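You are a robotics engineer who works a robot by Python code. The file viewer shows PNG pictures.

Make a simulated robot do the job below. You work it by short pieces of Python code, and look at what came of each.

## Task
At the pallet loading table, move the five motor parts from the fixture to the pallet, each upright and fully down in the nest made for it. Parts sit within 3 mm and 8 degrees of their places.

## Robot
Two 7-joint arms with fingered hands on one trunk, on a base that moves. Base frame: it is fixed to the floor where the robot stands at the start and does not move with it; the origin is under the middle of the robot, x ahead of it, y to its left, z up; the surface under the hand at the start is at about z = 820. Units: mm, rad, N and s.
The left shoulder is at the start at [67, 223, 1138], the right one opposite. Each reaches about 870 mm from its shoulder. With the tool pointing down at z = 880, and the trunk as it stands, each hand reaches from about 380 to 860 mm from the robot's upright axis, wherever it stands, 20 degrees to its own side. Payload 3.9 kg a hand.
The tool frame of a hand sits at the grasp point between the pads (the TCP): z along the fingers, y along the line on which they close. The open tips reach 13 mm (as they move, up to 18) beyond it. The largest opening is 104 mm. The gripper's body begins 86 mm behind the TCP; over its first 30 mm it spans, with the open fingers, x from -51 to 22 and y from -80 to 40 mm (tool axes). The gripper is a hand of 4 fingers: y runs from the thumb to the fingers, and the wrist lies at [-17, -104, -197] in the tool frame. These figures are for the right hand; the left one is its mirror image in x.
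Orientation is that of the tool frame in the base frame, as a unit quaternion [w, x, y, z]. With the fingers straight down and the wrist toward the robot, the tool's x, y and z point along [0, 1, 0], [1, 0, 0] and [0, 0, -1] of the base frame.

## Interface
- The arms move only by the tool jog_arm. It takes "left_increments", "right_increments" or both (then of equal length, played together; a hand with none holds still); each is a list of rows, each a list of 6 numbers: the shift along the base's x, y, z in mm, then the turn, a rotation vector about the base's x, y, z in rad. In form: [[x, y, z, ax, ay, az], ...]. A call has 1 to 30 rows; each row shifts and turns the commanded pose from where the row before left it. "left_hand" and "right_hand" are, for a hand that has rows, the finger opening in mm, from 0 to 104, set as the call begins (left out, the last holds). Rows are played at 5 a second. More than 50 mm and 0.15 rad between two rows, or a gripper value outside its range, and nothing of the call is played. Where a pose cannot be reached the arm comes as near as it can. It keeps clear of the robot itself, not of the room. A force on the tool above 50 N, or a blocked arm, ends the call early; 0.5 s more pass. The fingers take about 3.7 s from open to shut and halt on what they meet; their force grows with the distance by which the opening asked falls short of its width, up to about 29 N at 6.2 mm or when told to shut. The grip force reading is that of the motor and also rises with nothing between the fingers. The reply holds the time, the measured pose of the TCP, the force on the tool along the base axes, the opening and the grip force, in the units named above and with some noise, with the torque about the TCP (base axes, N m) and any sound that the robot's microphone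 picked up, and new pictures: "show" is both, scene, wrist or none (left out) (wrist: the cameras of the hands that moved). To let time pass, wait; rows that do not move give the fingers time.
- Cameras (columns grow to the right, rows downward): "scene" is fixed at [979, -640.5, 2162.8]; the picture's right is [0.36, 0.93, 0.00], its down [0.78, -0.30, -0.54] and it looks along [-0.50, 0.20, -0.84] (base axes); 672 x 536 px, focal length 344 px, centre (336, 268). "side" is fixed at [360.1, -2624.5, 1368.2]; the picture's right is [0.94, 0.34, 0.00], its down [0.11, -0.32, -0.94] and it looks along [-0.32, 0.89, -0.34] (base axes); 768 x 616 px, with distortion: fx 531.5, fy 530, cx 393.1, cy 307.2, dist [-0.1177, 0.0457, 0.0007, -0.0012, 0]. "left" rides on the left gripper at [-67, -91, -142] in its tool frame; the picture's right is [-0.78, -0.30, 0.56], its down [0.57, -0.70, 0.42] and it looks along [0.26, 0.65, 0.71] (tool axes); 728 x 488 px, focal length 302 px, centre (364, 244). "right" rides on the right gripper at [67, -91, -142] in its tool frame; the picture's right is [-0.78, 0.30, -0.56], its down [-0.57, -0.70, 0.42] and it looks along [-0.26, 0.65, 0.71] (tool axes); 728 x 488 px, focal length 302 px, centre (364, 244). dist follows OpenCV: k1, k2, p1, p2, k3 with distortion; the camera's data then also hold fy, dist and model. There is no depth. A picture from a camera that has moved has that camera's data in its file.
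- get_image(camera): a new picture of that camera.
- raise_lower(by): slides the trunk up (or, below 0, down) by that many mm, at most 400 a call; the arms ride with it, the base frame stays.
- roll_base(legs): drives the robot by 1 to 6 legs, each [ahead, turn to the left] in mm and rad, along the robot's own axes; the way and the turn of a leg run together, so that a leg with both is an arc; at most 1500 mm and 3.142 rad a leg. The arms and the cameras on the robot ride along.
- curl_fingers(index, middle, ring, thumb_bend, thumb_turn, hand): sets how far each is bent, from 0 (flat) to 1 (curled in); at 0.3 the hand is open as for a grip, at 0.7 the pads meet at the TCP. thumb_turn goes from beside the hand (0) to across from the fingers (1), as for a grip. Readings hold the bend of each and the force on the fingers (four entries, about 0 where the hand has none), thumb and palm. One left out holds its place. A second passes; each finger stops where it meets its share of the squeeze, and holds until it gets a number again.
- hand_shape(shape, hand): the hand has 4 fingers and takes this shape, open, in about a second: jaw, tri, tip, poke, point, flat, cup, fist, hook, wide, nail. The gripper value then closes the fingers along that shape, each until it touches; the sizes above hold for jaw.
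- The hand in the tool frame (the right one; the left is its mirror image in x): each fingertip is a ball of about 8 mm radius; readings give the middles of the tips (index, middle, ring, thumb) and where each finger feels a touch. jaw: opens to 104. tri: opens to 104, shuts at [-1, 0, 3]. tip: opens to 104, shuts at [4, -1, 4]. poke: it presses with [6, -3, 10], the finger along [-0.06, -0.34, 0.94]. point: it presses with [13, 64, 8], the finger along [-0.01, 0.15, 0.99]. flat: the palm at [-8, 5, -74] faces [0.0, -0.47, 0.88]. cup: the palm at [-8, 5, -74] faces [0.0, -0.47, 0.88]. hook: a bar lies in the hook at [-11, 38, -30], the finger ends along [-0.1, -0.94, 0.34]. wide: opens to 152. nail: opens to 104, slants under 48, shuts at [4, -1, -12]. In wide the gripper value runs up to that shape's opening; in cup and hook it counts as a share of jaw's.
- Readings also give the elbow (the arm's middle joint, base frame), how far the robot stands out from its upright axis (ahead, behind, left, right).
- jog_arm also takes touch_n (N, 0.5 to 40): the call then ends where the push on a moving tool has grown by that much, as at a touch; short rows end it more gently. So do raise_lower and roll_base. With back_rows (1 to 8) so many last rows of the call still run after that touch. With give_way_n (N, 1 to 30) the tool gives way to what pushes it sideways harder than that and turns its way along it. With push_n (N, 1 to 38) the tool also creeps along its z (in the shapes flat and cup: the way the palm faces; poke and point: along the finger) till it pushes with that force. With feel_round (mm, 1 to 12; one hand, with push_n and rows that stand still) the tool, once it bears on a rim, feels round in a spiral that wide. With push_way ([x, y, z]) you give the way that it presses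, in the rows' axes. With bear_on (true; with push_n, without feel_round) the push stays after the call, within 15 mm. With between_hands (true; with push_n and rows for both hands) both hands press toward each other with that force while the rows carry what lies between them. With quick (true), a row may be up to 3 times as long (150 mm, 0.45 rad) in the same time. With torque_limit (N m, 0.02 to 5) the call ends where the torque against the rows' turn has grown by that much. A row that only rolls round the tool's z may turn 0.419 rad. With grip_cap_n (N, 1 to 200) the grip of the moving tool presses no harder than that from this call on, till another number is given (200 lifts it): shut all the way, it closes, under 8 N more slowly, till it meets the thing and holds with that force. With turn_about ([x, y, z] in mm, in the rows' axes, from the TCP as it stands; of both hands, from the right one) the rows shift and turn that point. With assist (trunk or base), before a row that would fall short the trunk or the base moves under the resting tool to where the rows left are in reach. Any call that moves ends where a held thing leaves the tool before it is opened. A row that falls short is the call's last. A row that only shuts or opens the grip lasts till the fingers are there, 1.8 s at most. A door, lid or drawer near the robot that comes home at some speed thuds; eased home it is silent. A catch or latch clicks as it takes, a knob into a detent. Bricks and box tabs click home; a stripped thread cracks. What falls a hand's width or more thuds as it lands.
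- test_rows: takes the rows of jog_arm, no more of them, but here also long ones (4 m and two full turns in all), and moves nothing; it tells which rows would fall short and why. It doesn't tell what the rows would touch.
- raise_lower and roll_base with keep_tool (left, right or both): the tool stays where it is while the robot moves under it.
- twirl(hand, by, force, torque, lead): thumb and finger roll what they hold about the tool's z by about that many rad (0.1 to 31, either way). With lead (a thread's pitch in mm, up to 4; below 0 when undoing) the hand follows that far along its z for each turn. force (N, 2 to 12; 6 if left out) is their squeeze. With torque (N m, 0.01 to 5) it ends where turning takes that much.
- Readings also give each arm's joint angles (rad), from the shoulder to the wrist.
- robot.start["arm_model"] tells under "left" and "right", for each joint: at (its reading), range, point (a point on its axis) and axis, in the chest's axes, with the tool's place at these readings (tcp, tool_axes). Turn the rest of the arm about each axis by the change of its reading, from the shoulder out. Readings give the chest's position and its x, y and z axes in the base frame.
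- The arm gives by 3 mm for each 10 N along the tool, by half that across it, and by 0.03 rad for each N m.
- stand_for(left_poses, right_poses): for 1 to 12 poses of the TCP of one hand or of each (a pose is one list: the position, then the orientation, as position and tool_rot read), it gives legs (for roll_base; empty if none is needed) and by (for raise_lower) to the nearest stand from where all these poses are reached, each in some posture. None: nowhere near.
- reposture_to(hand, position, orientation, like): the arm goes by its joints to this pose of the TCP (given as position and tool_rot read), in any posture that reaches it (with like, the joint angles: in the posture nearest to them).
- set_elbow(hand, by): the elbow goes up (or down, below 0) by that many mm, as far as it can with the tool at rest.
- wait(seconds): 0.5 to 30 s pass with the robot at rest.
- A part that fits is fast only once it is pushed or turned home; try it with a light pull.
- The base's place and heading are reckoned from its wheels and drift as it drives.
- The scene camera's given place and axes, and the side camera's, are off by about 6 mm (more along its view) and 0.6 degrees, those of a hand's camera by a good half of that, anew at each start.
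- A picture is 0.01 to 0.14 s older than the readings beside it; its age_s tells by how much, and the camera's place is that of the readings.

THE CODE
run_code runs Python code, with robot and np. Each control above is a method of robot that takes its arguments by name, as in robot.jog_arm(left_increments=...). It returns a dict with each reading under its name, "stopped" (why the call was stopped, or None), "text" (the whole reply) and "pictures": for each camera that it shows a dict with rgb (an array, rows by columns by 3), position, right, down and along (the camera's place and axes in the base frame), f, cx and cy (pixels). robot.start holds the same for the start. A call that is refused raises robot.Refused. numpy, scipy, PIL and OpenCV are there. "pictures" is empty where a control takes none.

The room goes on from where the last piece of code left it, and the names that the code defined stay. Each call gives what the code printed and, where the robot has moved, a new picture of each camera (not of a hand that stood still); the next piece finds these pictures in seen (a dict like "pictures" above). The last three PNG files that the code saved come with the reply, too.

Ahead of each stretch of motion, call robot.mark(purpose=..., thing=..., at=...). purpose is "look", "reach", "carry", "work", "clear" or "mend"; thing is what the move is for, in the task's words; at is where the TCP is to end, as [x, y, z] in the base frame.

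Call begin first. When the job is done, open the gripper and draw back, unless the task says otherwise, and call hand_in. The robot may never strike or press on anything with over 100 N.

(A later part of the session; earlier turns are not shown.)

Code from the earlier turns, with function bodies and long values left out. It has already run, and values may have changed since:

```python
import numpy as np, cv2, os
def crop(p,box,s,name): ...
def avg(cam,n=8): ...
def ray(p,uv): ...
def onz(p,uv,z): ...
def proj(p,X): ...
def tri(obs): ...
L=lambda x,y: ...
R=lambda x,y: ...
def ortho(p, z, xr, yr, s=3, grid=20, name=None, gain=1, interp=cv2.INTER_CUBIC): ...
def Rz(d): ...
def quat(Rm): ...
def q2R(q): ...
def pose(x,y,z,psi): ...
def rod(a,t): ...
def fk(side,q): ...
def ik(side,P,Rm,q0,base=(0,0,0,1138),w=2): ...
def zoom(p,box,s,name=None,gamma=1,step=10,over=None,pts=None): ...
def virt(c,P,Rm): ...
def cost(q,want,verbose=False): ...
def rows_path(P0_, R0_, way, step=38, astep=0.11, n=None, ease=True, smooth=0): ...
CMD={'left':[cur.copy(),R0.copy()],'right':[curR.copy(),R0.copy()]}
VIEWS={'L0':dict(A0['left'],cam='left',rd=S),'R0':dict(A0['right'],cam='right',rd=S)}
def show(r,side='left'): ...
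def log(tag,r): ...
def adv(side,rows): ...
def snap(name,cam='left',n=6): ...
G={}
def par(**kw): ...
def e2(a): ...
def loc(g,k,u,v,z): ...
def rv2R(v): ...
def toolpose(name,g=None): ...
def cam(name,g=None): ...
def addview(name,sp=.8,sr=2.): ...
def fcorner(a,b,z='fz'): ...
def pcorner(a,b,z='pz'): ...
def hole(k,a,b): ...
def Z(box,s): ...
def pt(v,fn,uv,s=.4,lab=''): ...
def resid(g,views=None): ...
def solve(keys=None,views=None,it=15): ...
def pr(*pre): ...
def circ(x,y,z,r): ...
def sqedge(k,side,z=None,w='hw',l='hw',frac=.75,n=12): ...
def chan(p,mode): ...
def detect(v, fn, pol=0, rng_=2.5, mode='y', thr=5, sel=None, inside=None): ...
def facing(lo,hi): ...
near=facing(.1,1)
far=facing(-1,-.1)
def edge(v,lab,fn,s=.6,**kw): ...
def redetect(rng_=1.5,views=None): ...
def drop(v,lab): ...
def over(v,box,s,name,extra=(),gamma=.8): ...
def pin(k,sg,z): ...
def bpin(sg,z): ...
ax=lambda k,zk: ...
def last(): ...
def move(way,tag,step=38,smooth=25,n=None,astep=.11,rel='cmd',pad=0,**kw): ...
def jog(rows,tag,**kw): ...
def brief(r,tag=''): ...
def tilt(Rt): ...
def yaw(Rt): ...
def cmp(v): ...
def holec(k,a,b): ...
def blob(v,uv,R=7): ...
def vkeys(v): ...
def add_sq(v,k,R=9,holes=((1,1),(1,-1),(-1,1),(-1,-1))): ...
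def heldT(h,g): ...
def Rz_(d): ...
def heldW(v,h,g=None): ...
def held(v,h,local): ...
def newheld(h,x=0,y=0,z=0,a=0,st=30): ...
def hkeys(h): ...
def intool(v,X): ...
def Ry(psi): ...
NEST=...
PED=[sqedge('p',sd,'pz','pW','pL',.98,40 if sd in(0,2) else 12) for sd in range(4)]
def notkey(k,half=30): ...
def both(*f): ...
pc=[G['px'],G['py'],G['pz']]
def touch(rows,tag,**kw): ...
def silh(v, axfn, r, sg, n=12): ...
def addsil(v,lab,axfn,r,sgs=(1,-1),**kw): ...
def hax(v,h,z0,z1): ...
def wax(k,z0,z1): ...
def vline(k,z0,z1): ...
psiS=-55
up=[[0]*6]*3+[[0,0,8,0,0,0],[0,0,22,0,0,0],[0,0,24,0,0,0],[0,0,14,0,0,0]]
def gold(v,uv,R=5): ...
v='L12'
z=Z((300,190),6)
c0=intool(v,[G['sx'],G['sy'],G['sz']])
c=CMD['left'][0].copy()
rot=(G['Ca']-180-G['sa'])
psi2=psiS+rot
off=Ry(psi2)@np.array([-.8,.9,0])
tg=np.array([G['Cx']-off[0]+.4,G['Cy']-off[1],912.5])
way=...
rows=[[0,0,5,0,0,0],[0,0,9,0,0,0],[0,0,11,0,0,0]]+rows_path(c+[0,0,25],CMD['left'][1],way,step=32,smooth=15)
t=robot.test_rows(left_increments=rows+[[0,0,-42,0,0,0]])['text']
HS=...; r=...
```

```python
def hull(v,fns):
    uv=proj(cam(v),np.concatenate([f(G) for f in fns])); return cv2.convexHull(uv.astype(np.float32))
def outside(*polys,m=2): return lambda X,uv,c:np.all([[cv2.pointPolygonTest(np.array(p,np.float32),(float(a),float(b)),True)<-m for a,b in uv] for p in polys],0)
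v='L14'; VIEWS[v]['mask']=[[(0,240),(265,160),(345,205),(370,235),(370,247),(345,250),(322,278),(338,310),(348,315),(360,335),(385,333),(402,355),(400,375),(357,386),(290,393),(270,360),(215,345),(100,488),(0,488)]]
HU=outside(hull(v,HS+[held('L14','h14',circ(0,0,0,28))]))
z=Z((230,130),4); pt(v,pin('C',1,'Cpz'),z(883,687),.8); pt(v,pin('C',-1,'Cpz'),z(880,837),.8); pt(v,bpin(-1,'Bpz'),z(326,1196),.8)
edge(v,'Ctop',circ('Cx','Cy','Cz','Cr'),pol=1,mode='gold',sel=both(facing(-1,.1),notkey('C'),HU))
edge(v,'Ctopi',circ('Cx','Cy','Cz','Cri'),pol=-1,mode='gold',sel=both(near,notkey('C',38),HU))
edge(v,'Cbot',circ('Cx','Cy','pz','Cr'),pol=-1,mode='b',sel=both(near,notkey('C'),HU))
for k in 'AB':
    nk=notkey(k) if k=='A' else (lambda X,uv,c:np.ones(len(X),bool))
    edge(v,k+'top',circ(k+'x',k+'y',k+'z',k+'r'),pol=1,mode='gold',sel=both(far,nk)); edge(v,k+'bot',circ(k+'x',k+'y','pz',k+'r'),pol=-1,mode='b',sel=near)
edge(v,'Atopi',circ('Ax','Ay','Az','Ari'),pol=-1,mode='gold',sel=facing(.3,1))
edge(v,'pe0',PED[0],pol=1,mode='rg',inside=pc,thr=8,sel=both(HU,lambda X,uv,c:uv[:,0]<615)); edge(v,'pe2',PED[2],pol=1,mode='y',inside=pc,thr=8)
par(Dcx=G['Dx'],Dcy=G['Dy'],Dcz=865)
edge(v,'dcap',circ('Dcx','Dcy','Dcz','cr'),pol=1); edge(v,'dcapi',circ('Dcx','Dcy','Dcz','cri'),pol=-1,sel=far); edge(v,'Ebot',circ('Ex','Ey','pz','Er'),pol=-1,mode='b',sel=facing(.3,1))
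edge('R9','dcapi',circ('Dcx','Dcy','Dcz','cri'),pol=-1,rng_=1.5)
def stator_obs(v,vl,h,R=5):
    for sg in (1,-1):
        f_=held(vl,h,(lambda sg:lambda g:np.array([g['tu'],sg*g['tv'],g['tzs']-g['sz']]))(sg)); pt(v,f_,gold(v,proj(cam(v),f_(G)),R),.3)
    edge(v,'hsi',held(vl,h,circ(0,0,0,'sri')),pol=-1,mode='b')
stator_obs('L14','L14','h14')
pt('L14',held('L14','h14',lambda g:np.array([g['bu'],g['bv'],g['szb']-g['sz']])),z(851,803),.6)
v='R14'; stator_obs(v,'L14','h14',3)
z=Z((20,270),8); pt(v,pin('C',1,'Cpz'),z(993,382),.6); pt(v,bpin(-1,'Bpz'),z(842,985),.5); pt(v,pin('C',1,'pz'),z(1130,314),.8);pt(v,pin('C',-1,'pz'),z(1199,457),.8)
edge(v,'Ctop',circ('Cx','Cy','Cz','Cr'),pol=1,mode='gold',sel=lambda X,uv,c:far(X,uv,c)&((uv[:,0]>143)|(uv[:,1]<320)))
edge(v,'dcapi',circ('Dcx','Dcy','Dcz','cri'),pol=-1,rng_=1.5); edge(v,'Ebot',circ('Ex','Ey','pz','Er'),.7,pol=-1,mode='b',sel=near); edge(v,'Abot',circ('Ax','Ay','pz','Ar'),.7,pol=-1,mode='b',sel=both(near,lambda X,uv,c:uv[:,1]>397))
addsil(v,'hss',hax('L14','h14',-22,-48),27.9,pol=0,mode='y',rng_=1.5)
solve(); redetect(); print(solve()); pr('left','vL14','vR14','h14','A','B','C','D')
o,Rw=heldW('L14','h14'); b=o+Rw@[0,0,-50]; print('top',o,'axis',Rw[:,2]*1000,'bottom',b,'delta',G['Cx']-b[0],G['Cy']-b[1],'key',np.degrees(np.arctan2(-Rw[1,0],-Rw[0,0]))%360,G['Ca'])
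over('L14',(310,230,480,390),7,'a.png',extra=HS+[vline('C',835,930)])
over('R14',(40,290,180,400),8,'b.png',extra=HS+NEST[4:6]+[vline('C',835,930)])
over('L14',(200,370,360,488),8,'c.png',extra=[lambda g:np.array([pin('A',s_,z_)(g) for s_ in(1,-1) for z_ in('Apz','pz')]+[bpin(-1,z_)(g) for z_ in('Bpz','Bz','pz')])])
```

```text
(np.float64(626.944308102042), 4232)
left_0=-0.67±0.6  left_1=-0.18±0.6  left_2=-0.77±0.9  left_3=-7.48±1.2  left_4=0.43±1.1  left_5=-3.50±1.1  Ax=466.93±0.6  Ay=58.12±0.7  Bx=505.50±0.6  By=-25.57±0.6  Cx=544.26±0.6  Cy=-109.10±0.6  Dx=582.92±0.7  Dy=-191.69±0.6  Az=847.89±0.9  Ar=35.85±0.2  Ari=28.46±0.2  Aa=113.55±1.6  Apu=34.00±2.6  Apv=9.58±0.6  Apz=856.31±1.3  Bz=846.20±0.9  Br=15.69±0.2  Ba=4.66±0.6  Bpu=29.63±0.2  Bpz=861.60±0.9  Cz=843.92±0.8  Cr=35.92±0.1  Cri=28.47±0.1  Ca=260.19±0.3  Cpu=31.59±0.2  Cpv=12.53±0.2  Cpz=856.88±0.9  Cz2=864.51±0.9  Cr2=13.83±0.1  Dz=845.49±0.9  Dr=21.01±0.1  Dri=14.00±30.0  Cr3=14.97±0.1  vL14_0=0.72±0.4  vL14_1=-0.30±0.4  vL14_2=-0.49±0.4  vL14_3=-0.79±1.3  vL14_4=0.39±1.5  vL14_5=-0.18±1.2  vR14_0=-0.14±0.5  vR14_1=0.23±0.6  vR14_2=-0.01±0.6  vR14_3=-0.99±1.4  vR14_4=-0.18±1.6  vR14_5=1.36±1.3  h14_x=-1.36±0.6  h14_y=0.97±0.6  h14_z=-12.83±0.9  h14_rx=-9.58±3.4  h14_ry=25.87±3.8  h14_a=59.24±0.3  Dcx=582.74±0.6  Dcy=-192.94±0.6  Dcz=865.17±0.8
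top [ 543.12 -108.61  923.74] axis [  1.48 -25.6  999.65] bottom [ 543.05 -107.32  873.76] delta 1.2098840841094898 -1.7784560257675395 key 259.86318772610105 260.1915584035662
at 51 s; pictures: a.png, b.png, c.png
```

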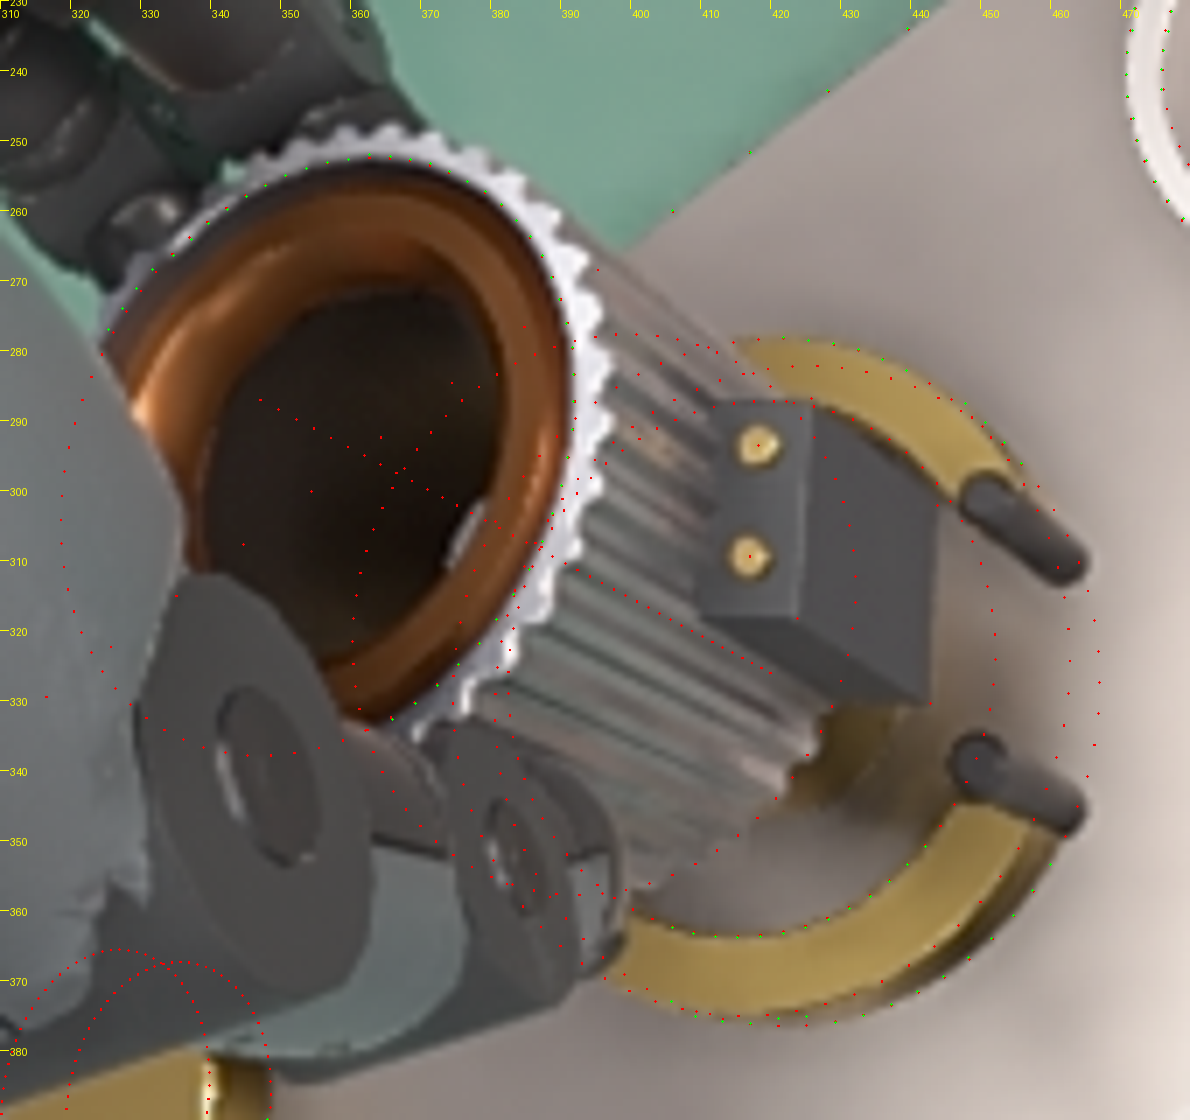

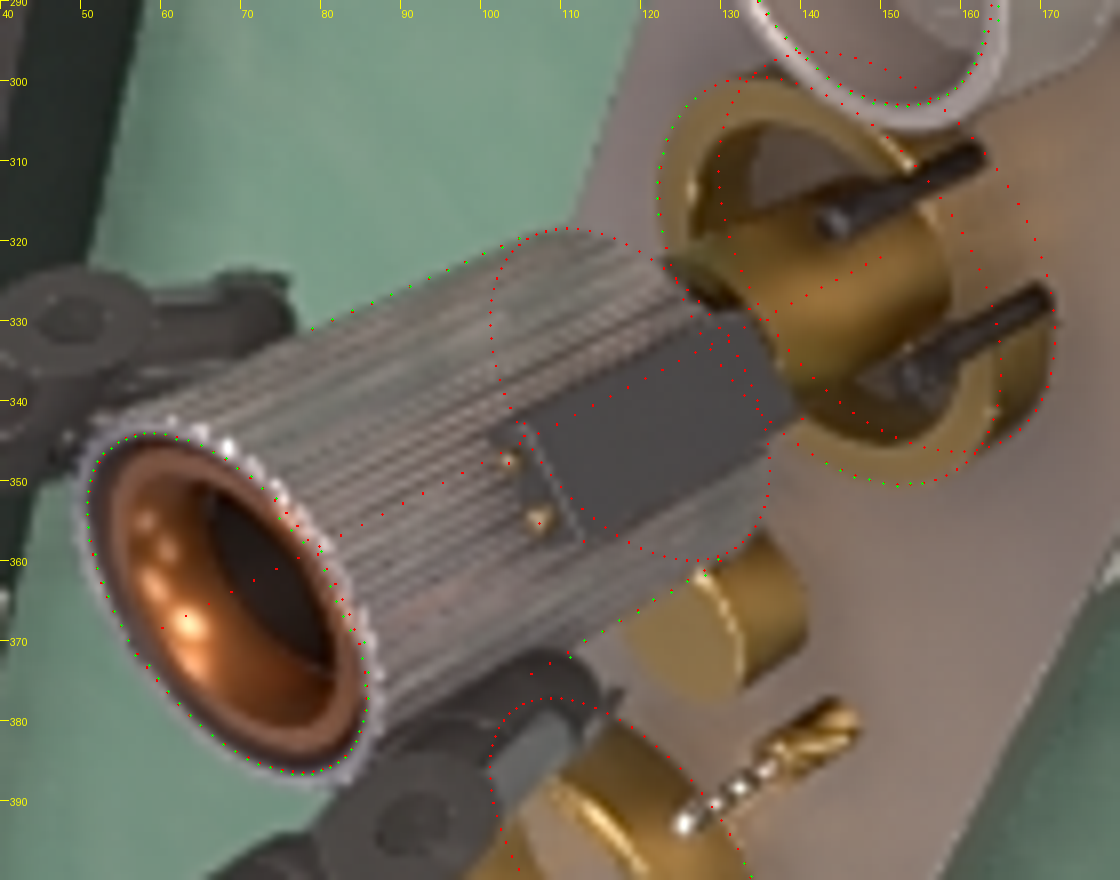

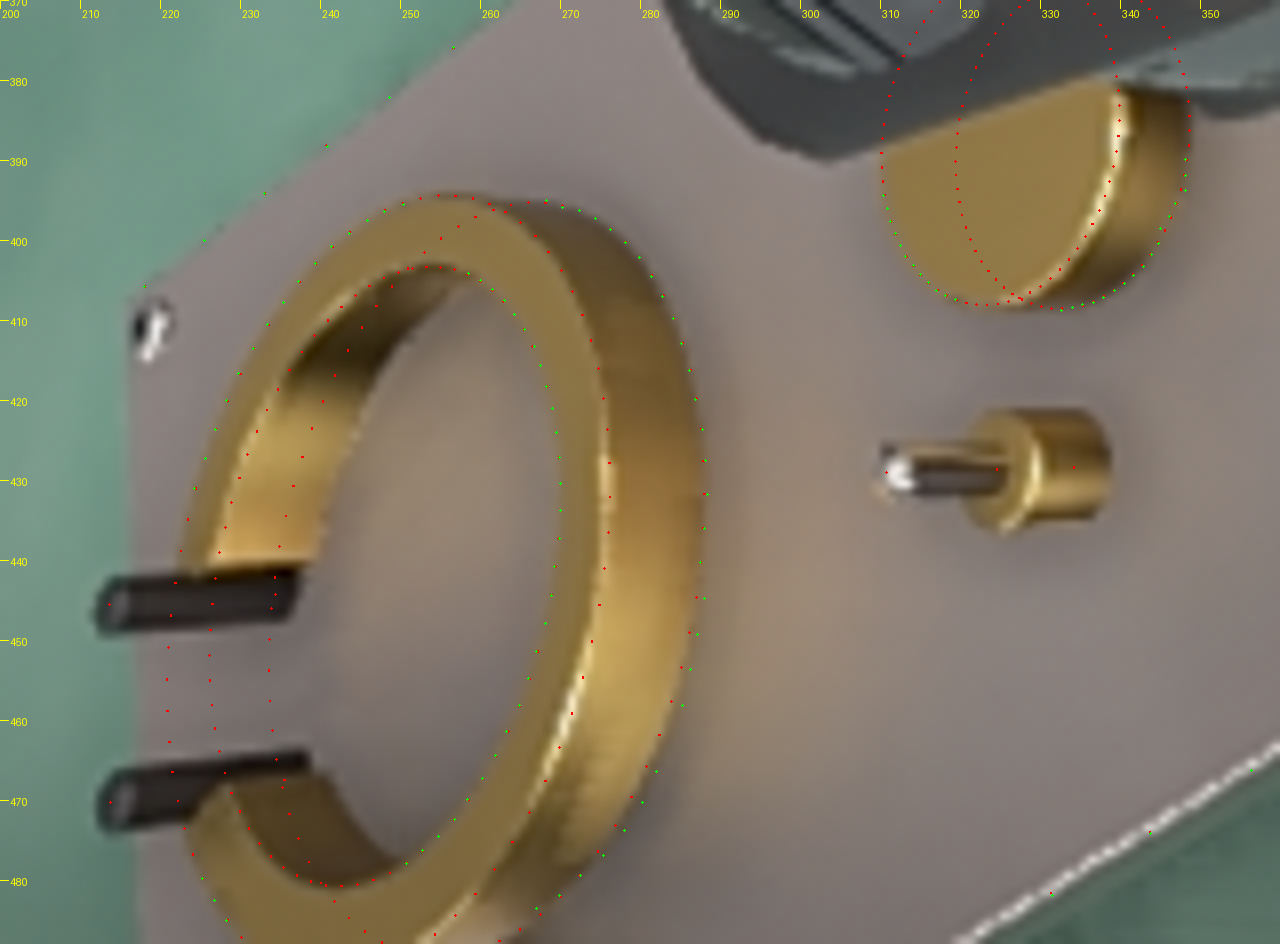

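```python
rows=[[1.2,-.85,-2.5,-.024,-.001,.005]]+[[0,0,-2.5,0,0,0]]*5+[[0,0,-3,0,0,0]]*6+[[0,0,-1.5,0,0,0]]*7
r=touch(rows,'set stator',touch_n=8); snap('L15'); snap('R15','right')
VIEWS['R15']['same']='R14'; VIEWS['L15']['same']='L14'
ST=[circ('Cx','Cy',G['pz']+50,'sri')]
over('R15',(70,280,190,390),8,'c.png',extra=ST); over('L15',(310,230,480,390),6,'a.png',extra=ST+NEST[4:5])
```

```text
[set stator] t=55.2 stop=stopped in row 19 (left hand): the force on the tool changed by as much as was asked; the commanded pose now lies on the row's line, as far along as the tool got pos=[542.0, -107.5, 872.5] cmd=[ 544.7 -109.5  873.6] rot=[0.007, 0.565, 0.825, -0.008] F=[-0.1, 1.0, -1.9] T=[0.03, 0.04, -0.01] w=43.3 gf=22.1 ff=[10.7, 11.1, 0.0, 0.1, 21.6, 0.1]
    tips [[-10.4, 32.6, 4.1], [10.6, 29.1, 3.9], [29.8, -4.2, -65.2], [0.2, -33.3, 3.1]] elbow [381.4, 210.3, 1145.5] chest [0.5, -0.5, 1139.2] {'left_touch': [[-8.2, 26.4, 4.2], [9.4, 25.7, 3.9], None, [1.5, -27.4, 2.8]], 'stopped in row 19 (left hand)': "the force on the tool changed by as much as was asked; the commanded pose now lies on the row's line, as far along as the tool got"}
at 55 s; pictures: scene, left, side, c.png, a.png
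```

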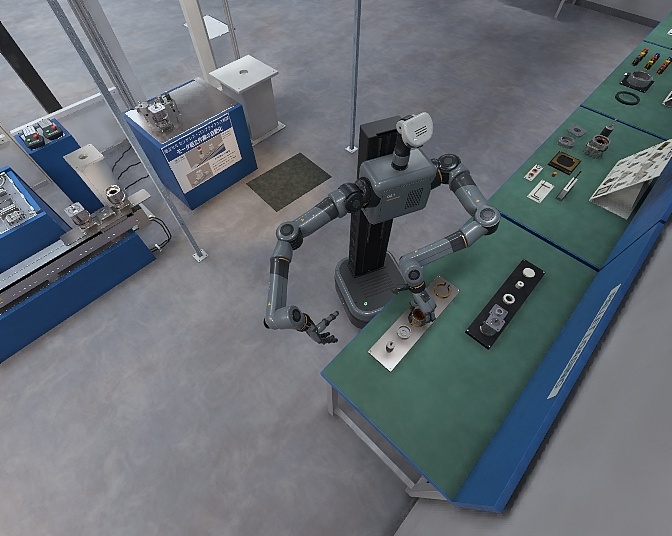

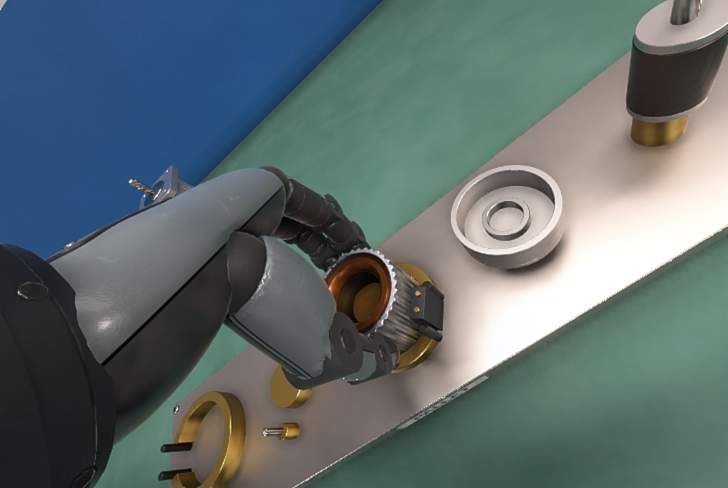

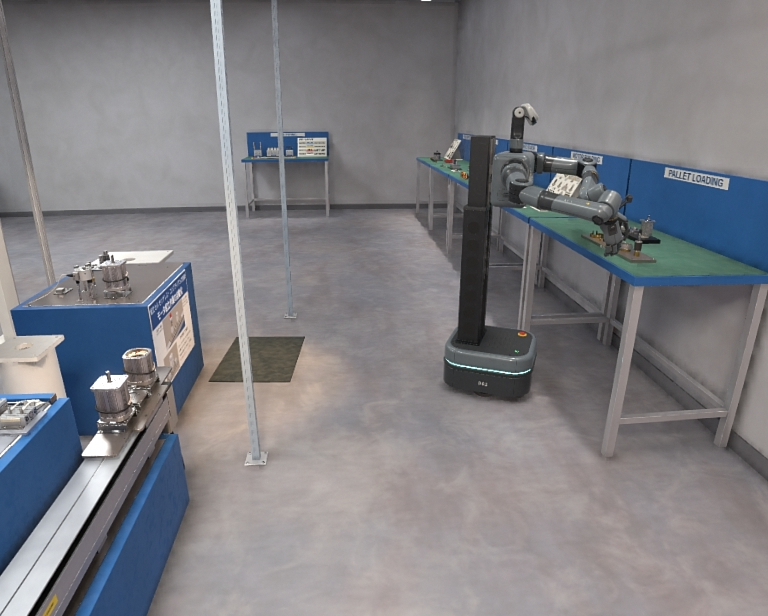

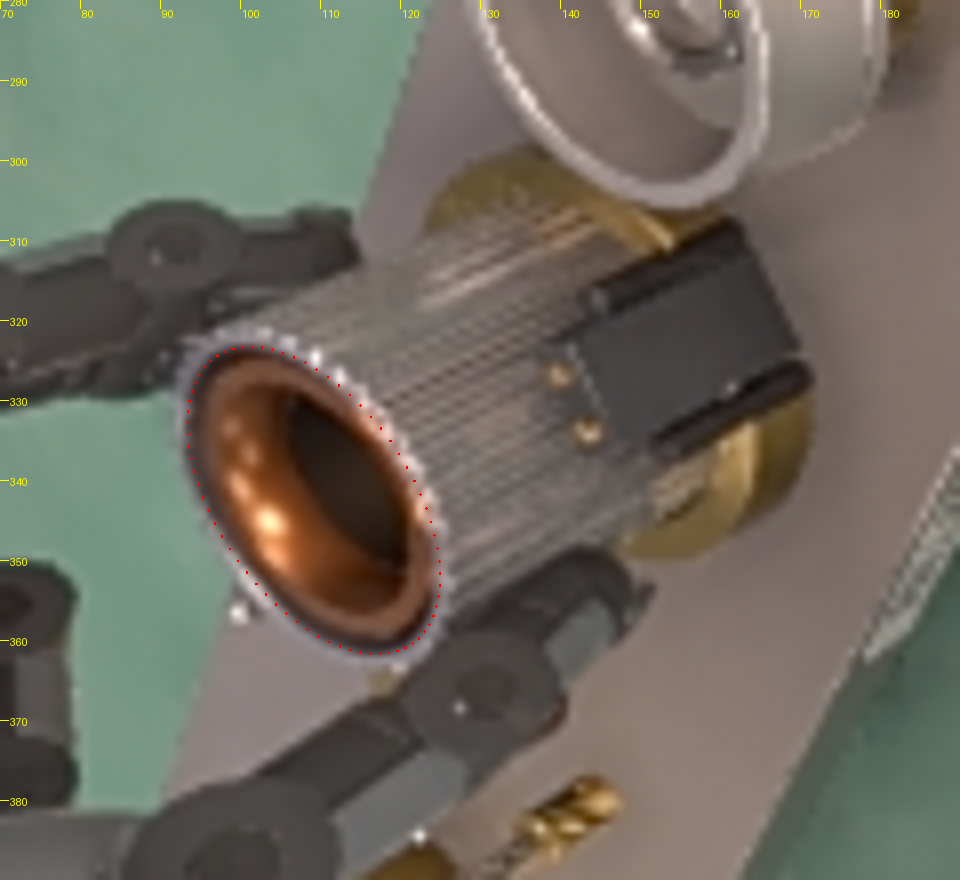

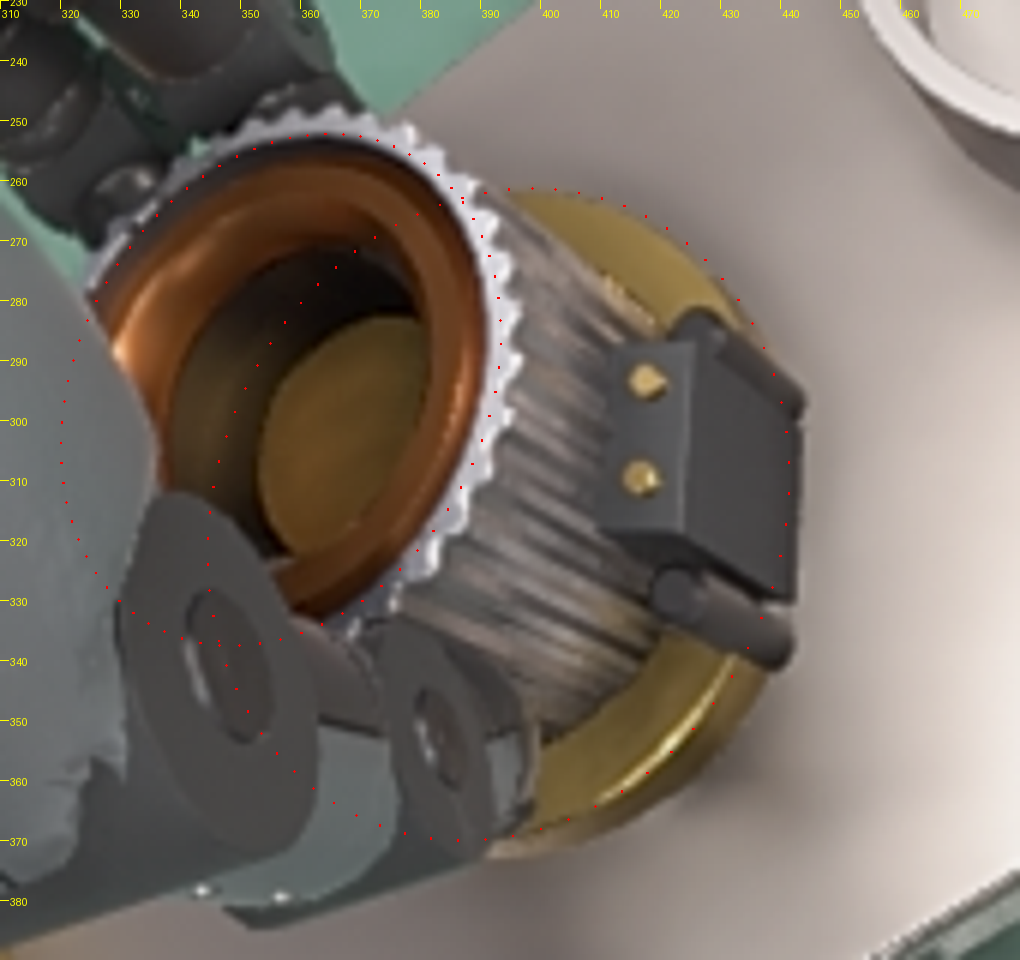

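```python
del VIEWS['L15']['same']; v='L15'; addview(v); VIEWS[v]['mask']=VIEWS['L14']['mask']
for k in range(6): G[f'vL15_{k}']=G[f'vL14_{k}']
HU=outside(hull(v,[circ('Cx','Cy',884.5,29),circ('Cx','Cy',834.5,29)]))
edge(v,'Cbot',circ('Cx','Cy','pz','Cr'),pol=-1,mode='b',sel=both(near,notkey('C'),HU))
for k in 'AB':
    nk=notkey(k) if k=='A' else (lambda X,uv,c:np.ones(len(X),bool))
    edge(v,k+'top',circ(k+'x',k+'y',k+'z',k+'r'),pol=1,mode='gold',sel=both(far,nk)); edge(v,k+'bot',circ(k+'x',k+'y','pz',k+'r'),pol=-1,mode='b',sel=near)
edge(v,'Atopi',circ('Ax','Ay','Az','Ari'),pol=-1,mode='gold',sel=facing(.3,1))
edge(v,'pe0',PED[0],pol=1,mode='rg',inside=pc,thr=8,sel=both(HU,lambda X,uv,c:(uv[:,0]<615)&((uv[:,0]<445)|(uv[:,0]>500)))); edge(v,'pe2',PED[2],pol=1,mode='y',inside=pc,thr=8)
edge(v,'dcap',circ('Dcx','Dcy','Dcz','cr'),pol=1); edge(v,'dcapi',circ('Dcx','Dcy','Dcz','cri'),pol=-1,sel=far); edge(v,'Ebot',circ('Ex','Ey','pz','Er'),pol=-1,mode='b',sel=facing(.3,1))
solve(vkeys(v),[v]); redetect(views=[v]); solve(vkeys(v),[v])
drop('L4','Dbot')
par(Bq=5,Bpr=1.9,gt=6)
def bc(sg,z,r): return circ(lambda g:bpin(sg,'pz')(g)[0],lambda g:bpin(sg,'pz')(g)[1],z,r)
def bax(sg,z0,z1): return lambda g:np.array([bpin(sg,z0)(g)+[0,0,1],bpin(sg,z1)(g)-[0,0,1]])
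for v in ['L14','L15']:
    edge(v,'padb',bc(-1,'pz','Bq'),pol=-1,mode='b',sel=near); addsil(v,'pads',bax(-1,'pz','Bz'),'Bq',pol=-1,mode='b',s=.4)
z=Z((200,370),8); pt('L14',pin('A',-1,'Apz'),z(112,605),.6); pt('L14',pin('A',1,'Apz'),z(114,802),.6)
for v,sds in [('L7',(1,2)),('R0',(2,3))]:
    for sd in sds: edge(v,f'gb{sd}',(lambda sd:lambda g:sqedge('g',sd)(g)-[0,0,g['gt']])(sd),pol=1,inside=[G['gx'],G['gy'],G['gz']-6],rng_=1.5,s=1.)
print(solve()); redetect(views=['L14','L15']); print(solve()); pr('left','A','B','g','m','h'+'s','hw','pa','pz')
over('L15',(250,395,320,450),14,'a.png',extra=[bc(-1,'Bpz','Bpr'),bc(-1,'Bz','Bpr'),bc(-1,'Bz','Bq')])
over('L7',(500,50,660,160),8,'b.png',extra=[holec('g',a,b) for a in(1,-1) for b in (1,-1)],gamma=.55)
c=CMD['left'][0].copy()
for psi in (49.7,-40.3):
    w1=rows_path(c,CMD['left'][1],[(c+[0,0,45],CMD['left'][1])],n=1)+rows_path(c+[0,0,45],CMD['left'][1],[((648.5,213,920),Ry(24.9))],n=3,ease=False)+[[0,0,-62,0,0,0],[0,0,40,0,0,0]]+rows_path((648.5,213,898),Ry(24.9),[((505.5,-25.6,890),Ry(psi))],n=3,ease=False)+[[0,0,-38,0,0,0]]
    print(psi,robot.test_rows(left_increments=w1)['text'].split('\n')[0], ik('left',(505.5,-25.6,853),Ry(psi),np.array(last()['left_joint angles'])))
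```

```text
(np.float64(721.0174974931618), 4652)
(np.float64(711.3750038601462), 4646)
pa=24.84±0.1  pz=834.63±0.8  mx=695.01±0.6  my=131.57±0.6  ma=27.24±0.1  mz=923.70±0.9  hs=20.96±0.0  hw=28.98±0.0  gx=648.67±0.6  gy=212.26±0.6  ga=24.82±0.1  gz=856.73±0.9  left_0=-0.86±0.6  left_1=-0.22±0.6  left_2=-0.67±0.9  left_3=-7.47±1.1  left_4=0.53±1.1  left_5=-3.24±1.0  Ax=466.75±0.6  Ay=58.07±0.7  Bx=505.35±0.6  By=-25.47±0.6  Az=848.15±0.8  Ar=35.82±0.2  Ari=28.48±0.1  Aa=113.97±1.0  Apu=33.47±1.5  Apv=9.58±0.3  Apz=856.62±1.2  Bz=846.24±0.8  Br=15.79±0.2  Ba=4.61±0.4  Bpu=29.55±0.1  Bpz=861.71±0.9  Bq=4.81±0.0  Bpr=1.90±30.0  gt=7.69±0.3
49.7 every row is in reach (array([ 1.6 ,  0.47, -1.69,  1.87,  1.19, -1.71,  2.62]), np.float64(0.016077667589149202), np.float64(0.295339033573393), array([ 380.3 ,  233.96, 1169.95]))
-40.3 every row is in reach (array([ 1.52,  0.94, -1.8 ,  2.12,  0.7 , -0.72,  1.26]), np.float64(0.03224470191858025), np.float64(0.3899045479036847), array([ 339.35,  365.11, 1181.42]))
at 55 s; pictures: scene, side, a.png, b.png
```

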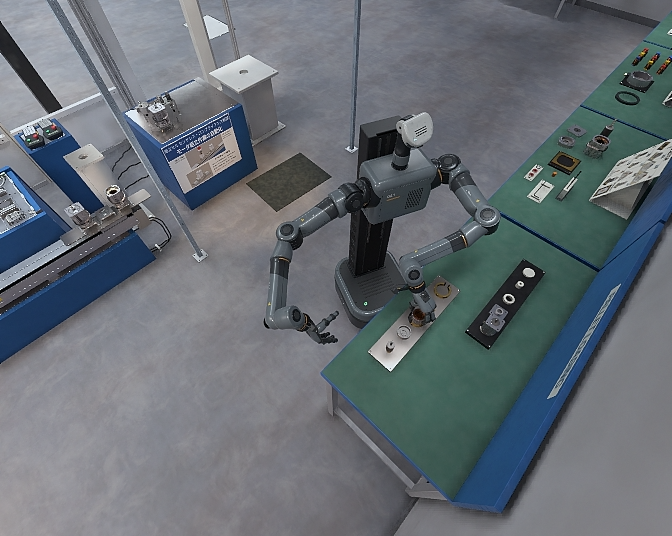

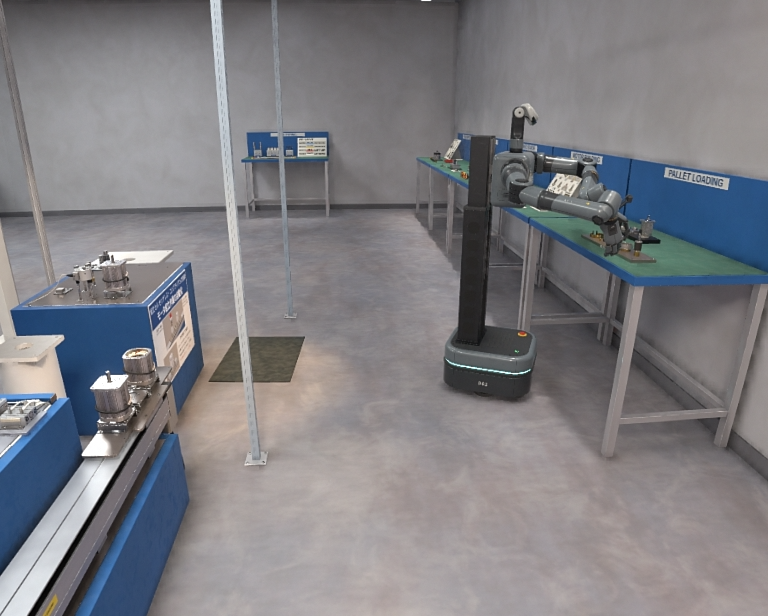

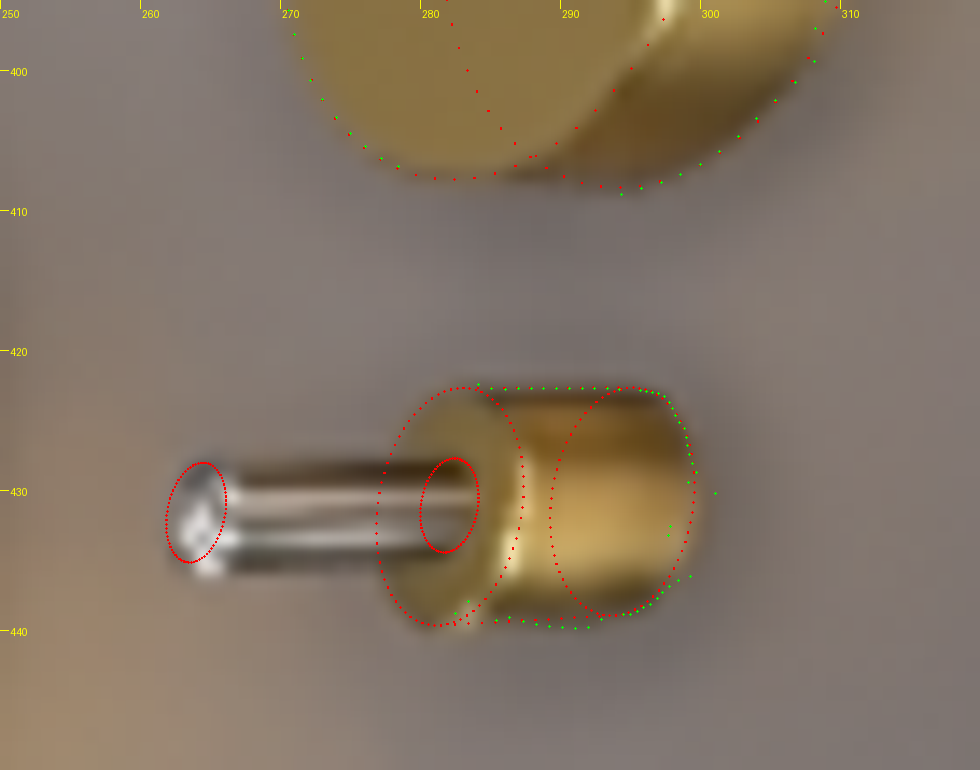

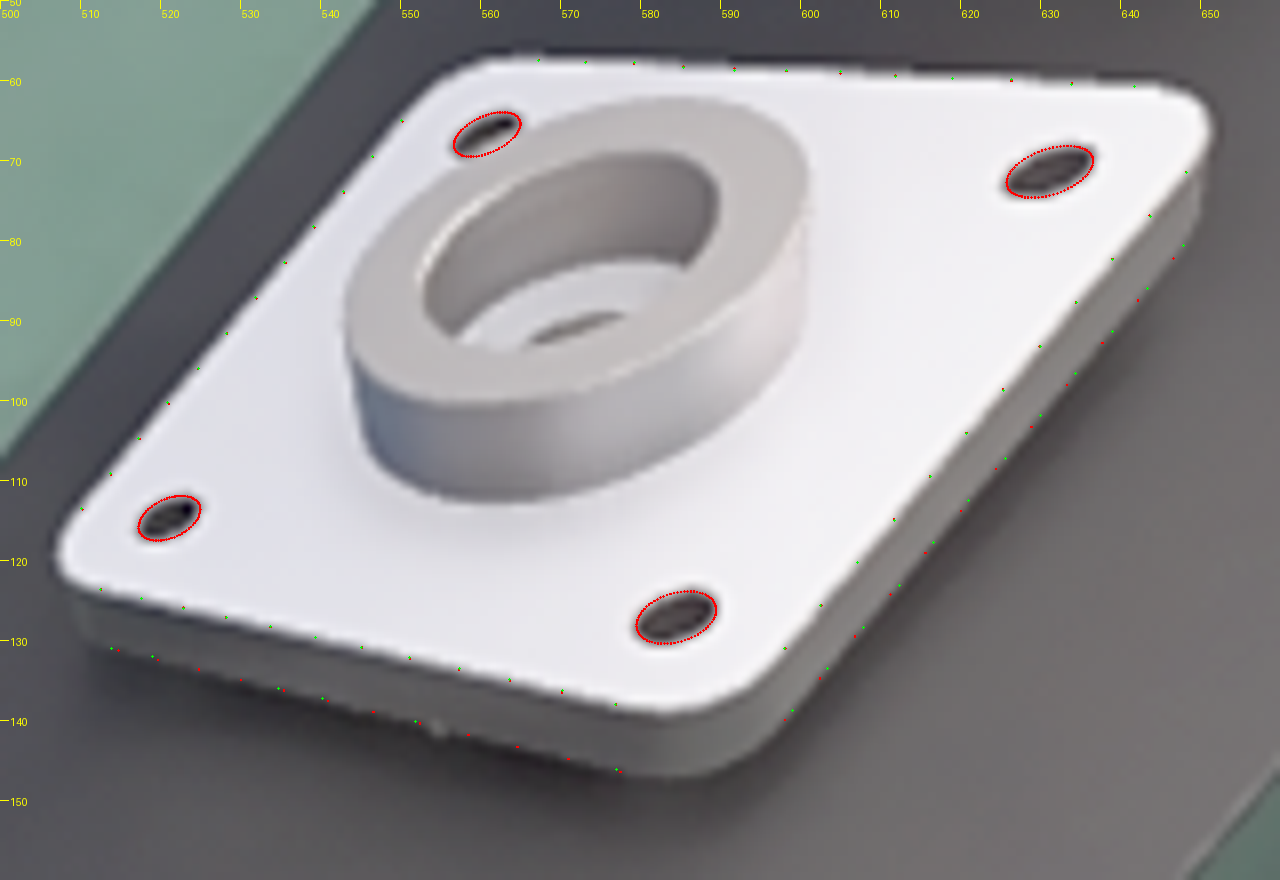

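```python
c=CMD['left'][0].copy()
up=[[0]*6]*3+[[0,0,6,0,0,0],[0,0,15,0,0,0],[0,0,13,0,0,0]]
psiG=G['ga']-.15; n_,t_=e2(G['ga']); gc=np.array([G['gx'],G['gy'],0])
tg=gc+[.2,.2,858.0]
way=[(gc-118*n_-22*t_+[0,0,910],Ry(psiG)),(gc-25*n_+[0,0,897],Ry(psiG)),(gc+[.2,.2,888],Ry(psiG)),(tg,Ry(psiG))]
rows=rows_path(c+[0,0,34],CMD['left'][1],way,step=30,smooth=16); pp=c+[0,0,34]+np.cumsum(np.array(rows)[:,:3],0); print(pp.round(1).tolist())
def boxclear(P,psi,C,r):
    n,t=e2(psi); d=np.array([C[0]-P[0],C[1]-P[1],0]); u,w=d@n,d@t
    return np.hypot(max(0,u-68,-69-u),max(0,w-51,-25-w))-r
print('clearance to motor',min(boxclear(P,psiG,(G['mx'],G['my']),39) for P in pp))
t=robot.test_rows(left_increments=[[0,0,34,0,0,0]]+rows)['text']; print(t)
if t.startswith('every row') and min(boxclear(P,psiG,(G['mx'],G['my']),39) for P in pp)>12:
    robot.mark(purpose='clear',thing='motor part: stator',at=[float(c[0]),float(c[1]),float(c[2]+33)])
    r=jog(up,'release stator',left_hand=68); snap('L16')
    if r['stopped'] is None and max(r['left_finger forces'])<.5:
        dz=r['left_position'][2]+1-CMD['left'][0][2]; CMD['left'][0][2]+=dz
        rows=rows_path(*CMD['left'],way,step=30,smooth=16)
        robot.mark(purpose='reach',thing='motor part: flange',at=tg.tolist())
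        r=jog(rows,'reach flange',left_hand=78); snap('L17'); snap('R17','right'); cmp('L17'); addview('L17'); VIEWS['R17']['same']='R14'
        over('R17',(78,290,208,445),7,'c.png',extra=ST)
        over('L17',(290,190,480,410),6,'a.png',extra=[sqedge('g',s_) for s_ in range(4)]+[holec('g',a,b) for a in(1,-1) for b in (1,-1)])
```

```text
[[545.0, -99.5, 907.7], [545.5, -77.6, 907.9], [546.2, -49.7, 908.2], [546.9, -20.7, 908.4], [547.6, 8.2, 908.7], [548.2, 36.1, 909.0], [548.9, 65.0, 909.3], [549.6, 93.9, 909.5], [550.3, 121.8, 909.8], [557.8, 147.2, 908.8], [578.7, 164.7, 905.2], [601.2, 182.3, 901.3], [623.9, 199.4, 896.9], [644.5, 210.4, 886.5], [648.9, 212.5, 868.0], [648.9, 212.5, 858.0]]
clearance to motor 19.68510293641917
every row is in reach
left fingertips at the last pose, as now bent (base frame): [[682.0, 218.0, 852.0], [671.0, 236.0, 852.0], [632.0, 239.0, 921.0], [618.0, 200.0, 853.0]]
[release stator] t=58.3 stop=None pos=[543.6, -106.8, 904.2] cmd=[ 544.7 -109.5  907.6] rot=[0.007, 0.565, 0.825, -0.008] F=[-0.3, -0.9, 0.8] T=[-0.02, 0.0, 0.03] w=70.2 gf=0.0 ff=[0.0, 0.0, 0.0, 0.1, 0.0, 0.1]
    tips [[-11.0, 42.0, 3.9], [11.3, 42.0, 3.3], [30.2, -6.8, -55.0], [0.4, -43.2, 2.8]] elbow [379.8, 217.8, 1159.1] chest [0.5, -0.6, 1139.3] {}
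[reach flange] t=62.0 stop=None pos=[648.3, 211.1, 859.0] cmd=[648.9 212.5 858. ] rot=[0.001, 0.539, 0.842, -0.001] F=[-0.5, 0.0, -0.5] T=[0.0, 0.0, -0.02] w=80.3 gf=0.0 ff=[0.0, 0.1, 0.1, 0.0, 0.1, 0.0]
    tips [[-10.9, 45.9, 4.0], [11.1, 46.9, 4.2], [30.2, -6.8, -55.0], [0.0, -47.5, 2.7]] elbow [305.0, 417.1, 1161.8] chest [0.1, -0.4, 1140.0] {}
L17 rd [648.3, 211.1, 859.0] [-2.8 -0.6] 24.75 | pic [-1.67  1.63  0.22] [-5.1  1.2] 24.74 | fk [-0.69  0.94 -0.58] [-3.8  0.5] 24.72 | cmd [ 0.57  1.36 -1.  ]
at 62 s; pictures: scene, left, side, c.png, a.png
```

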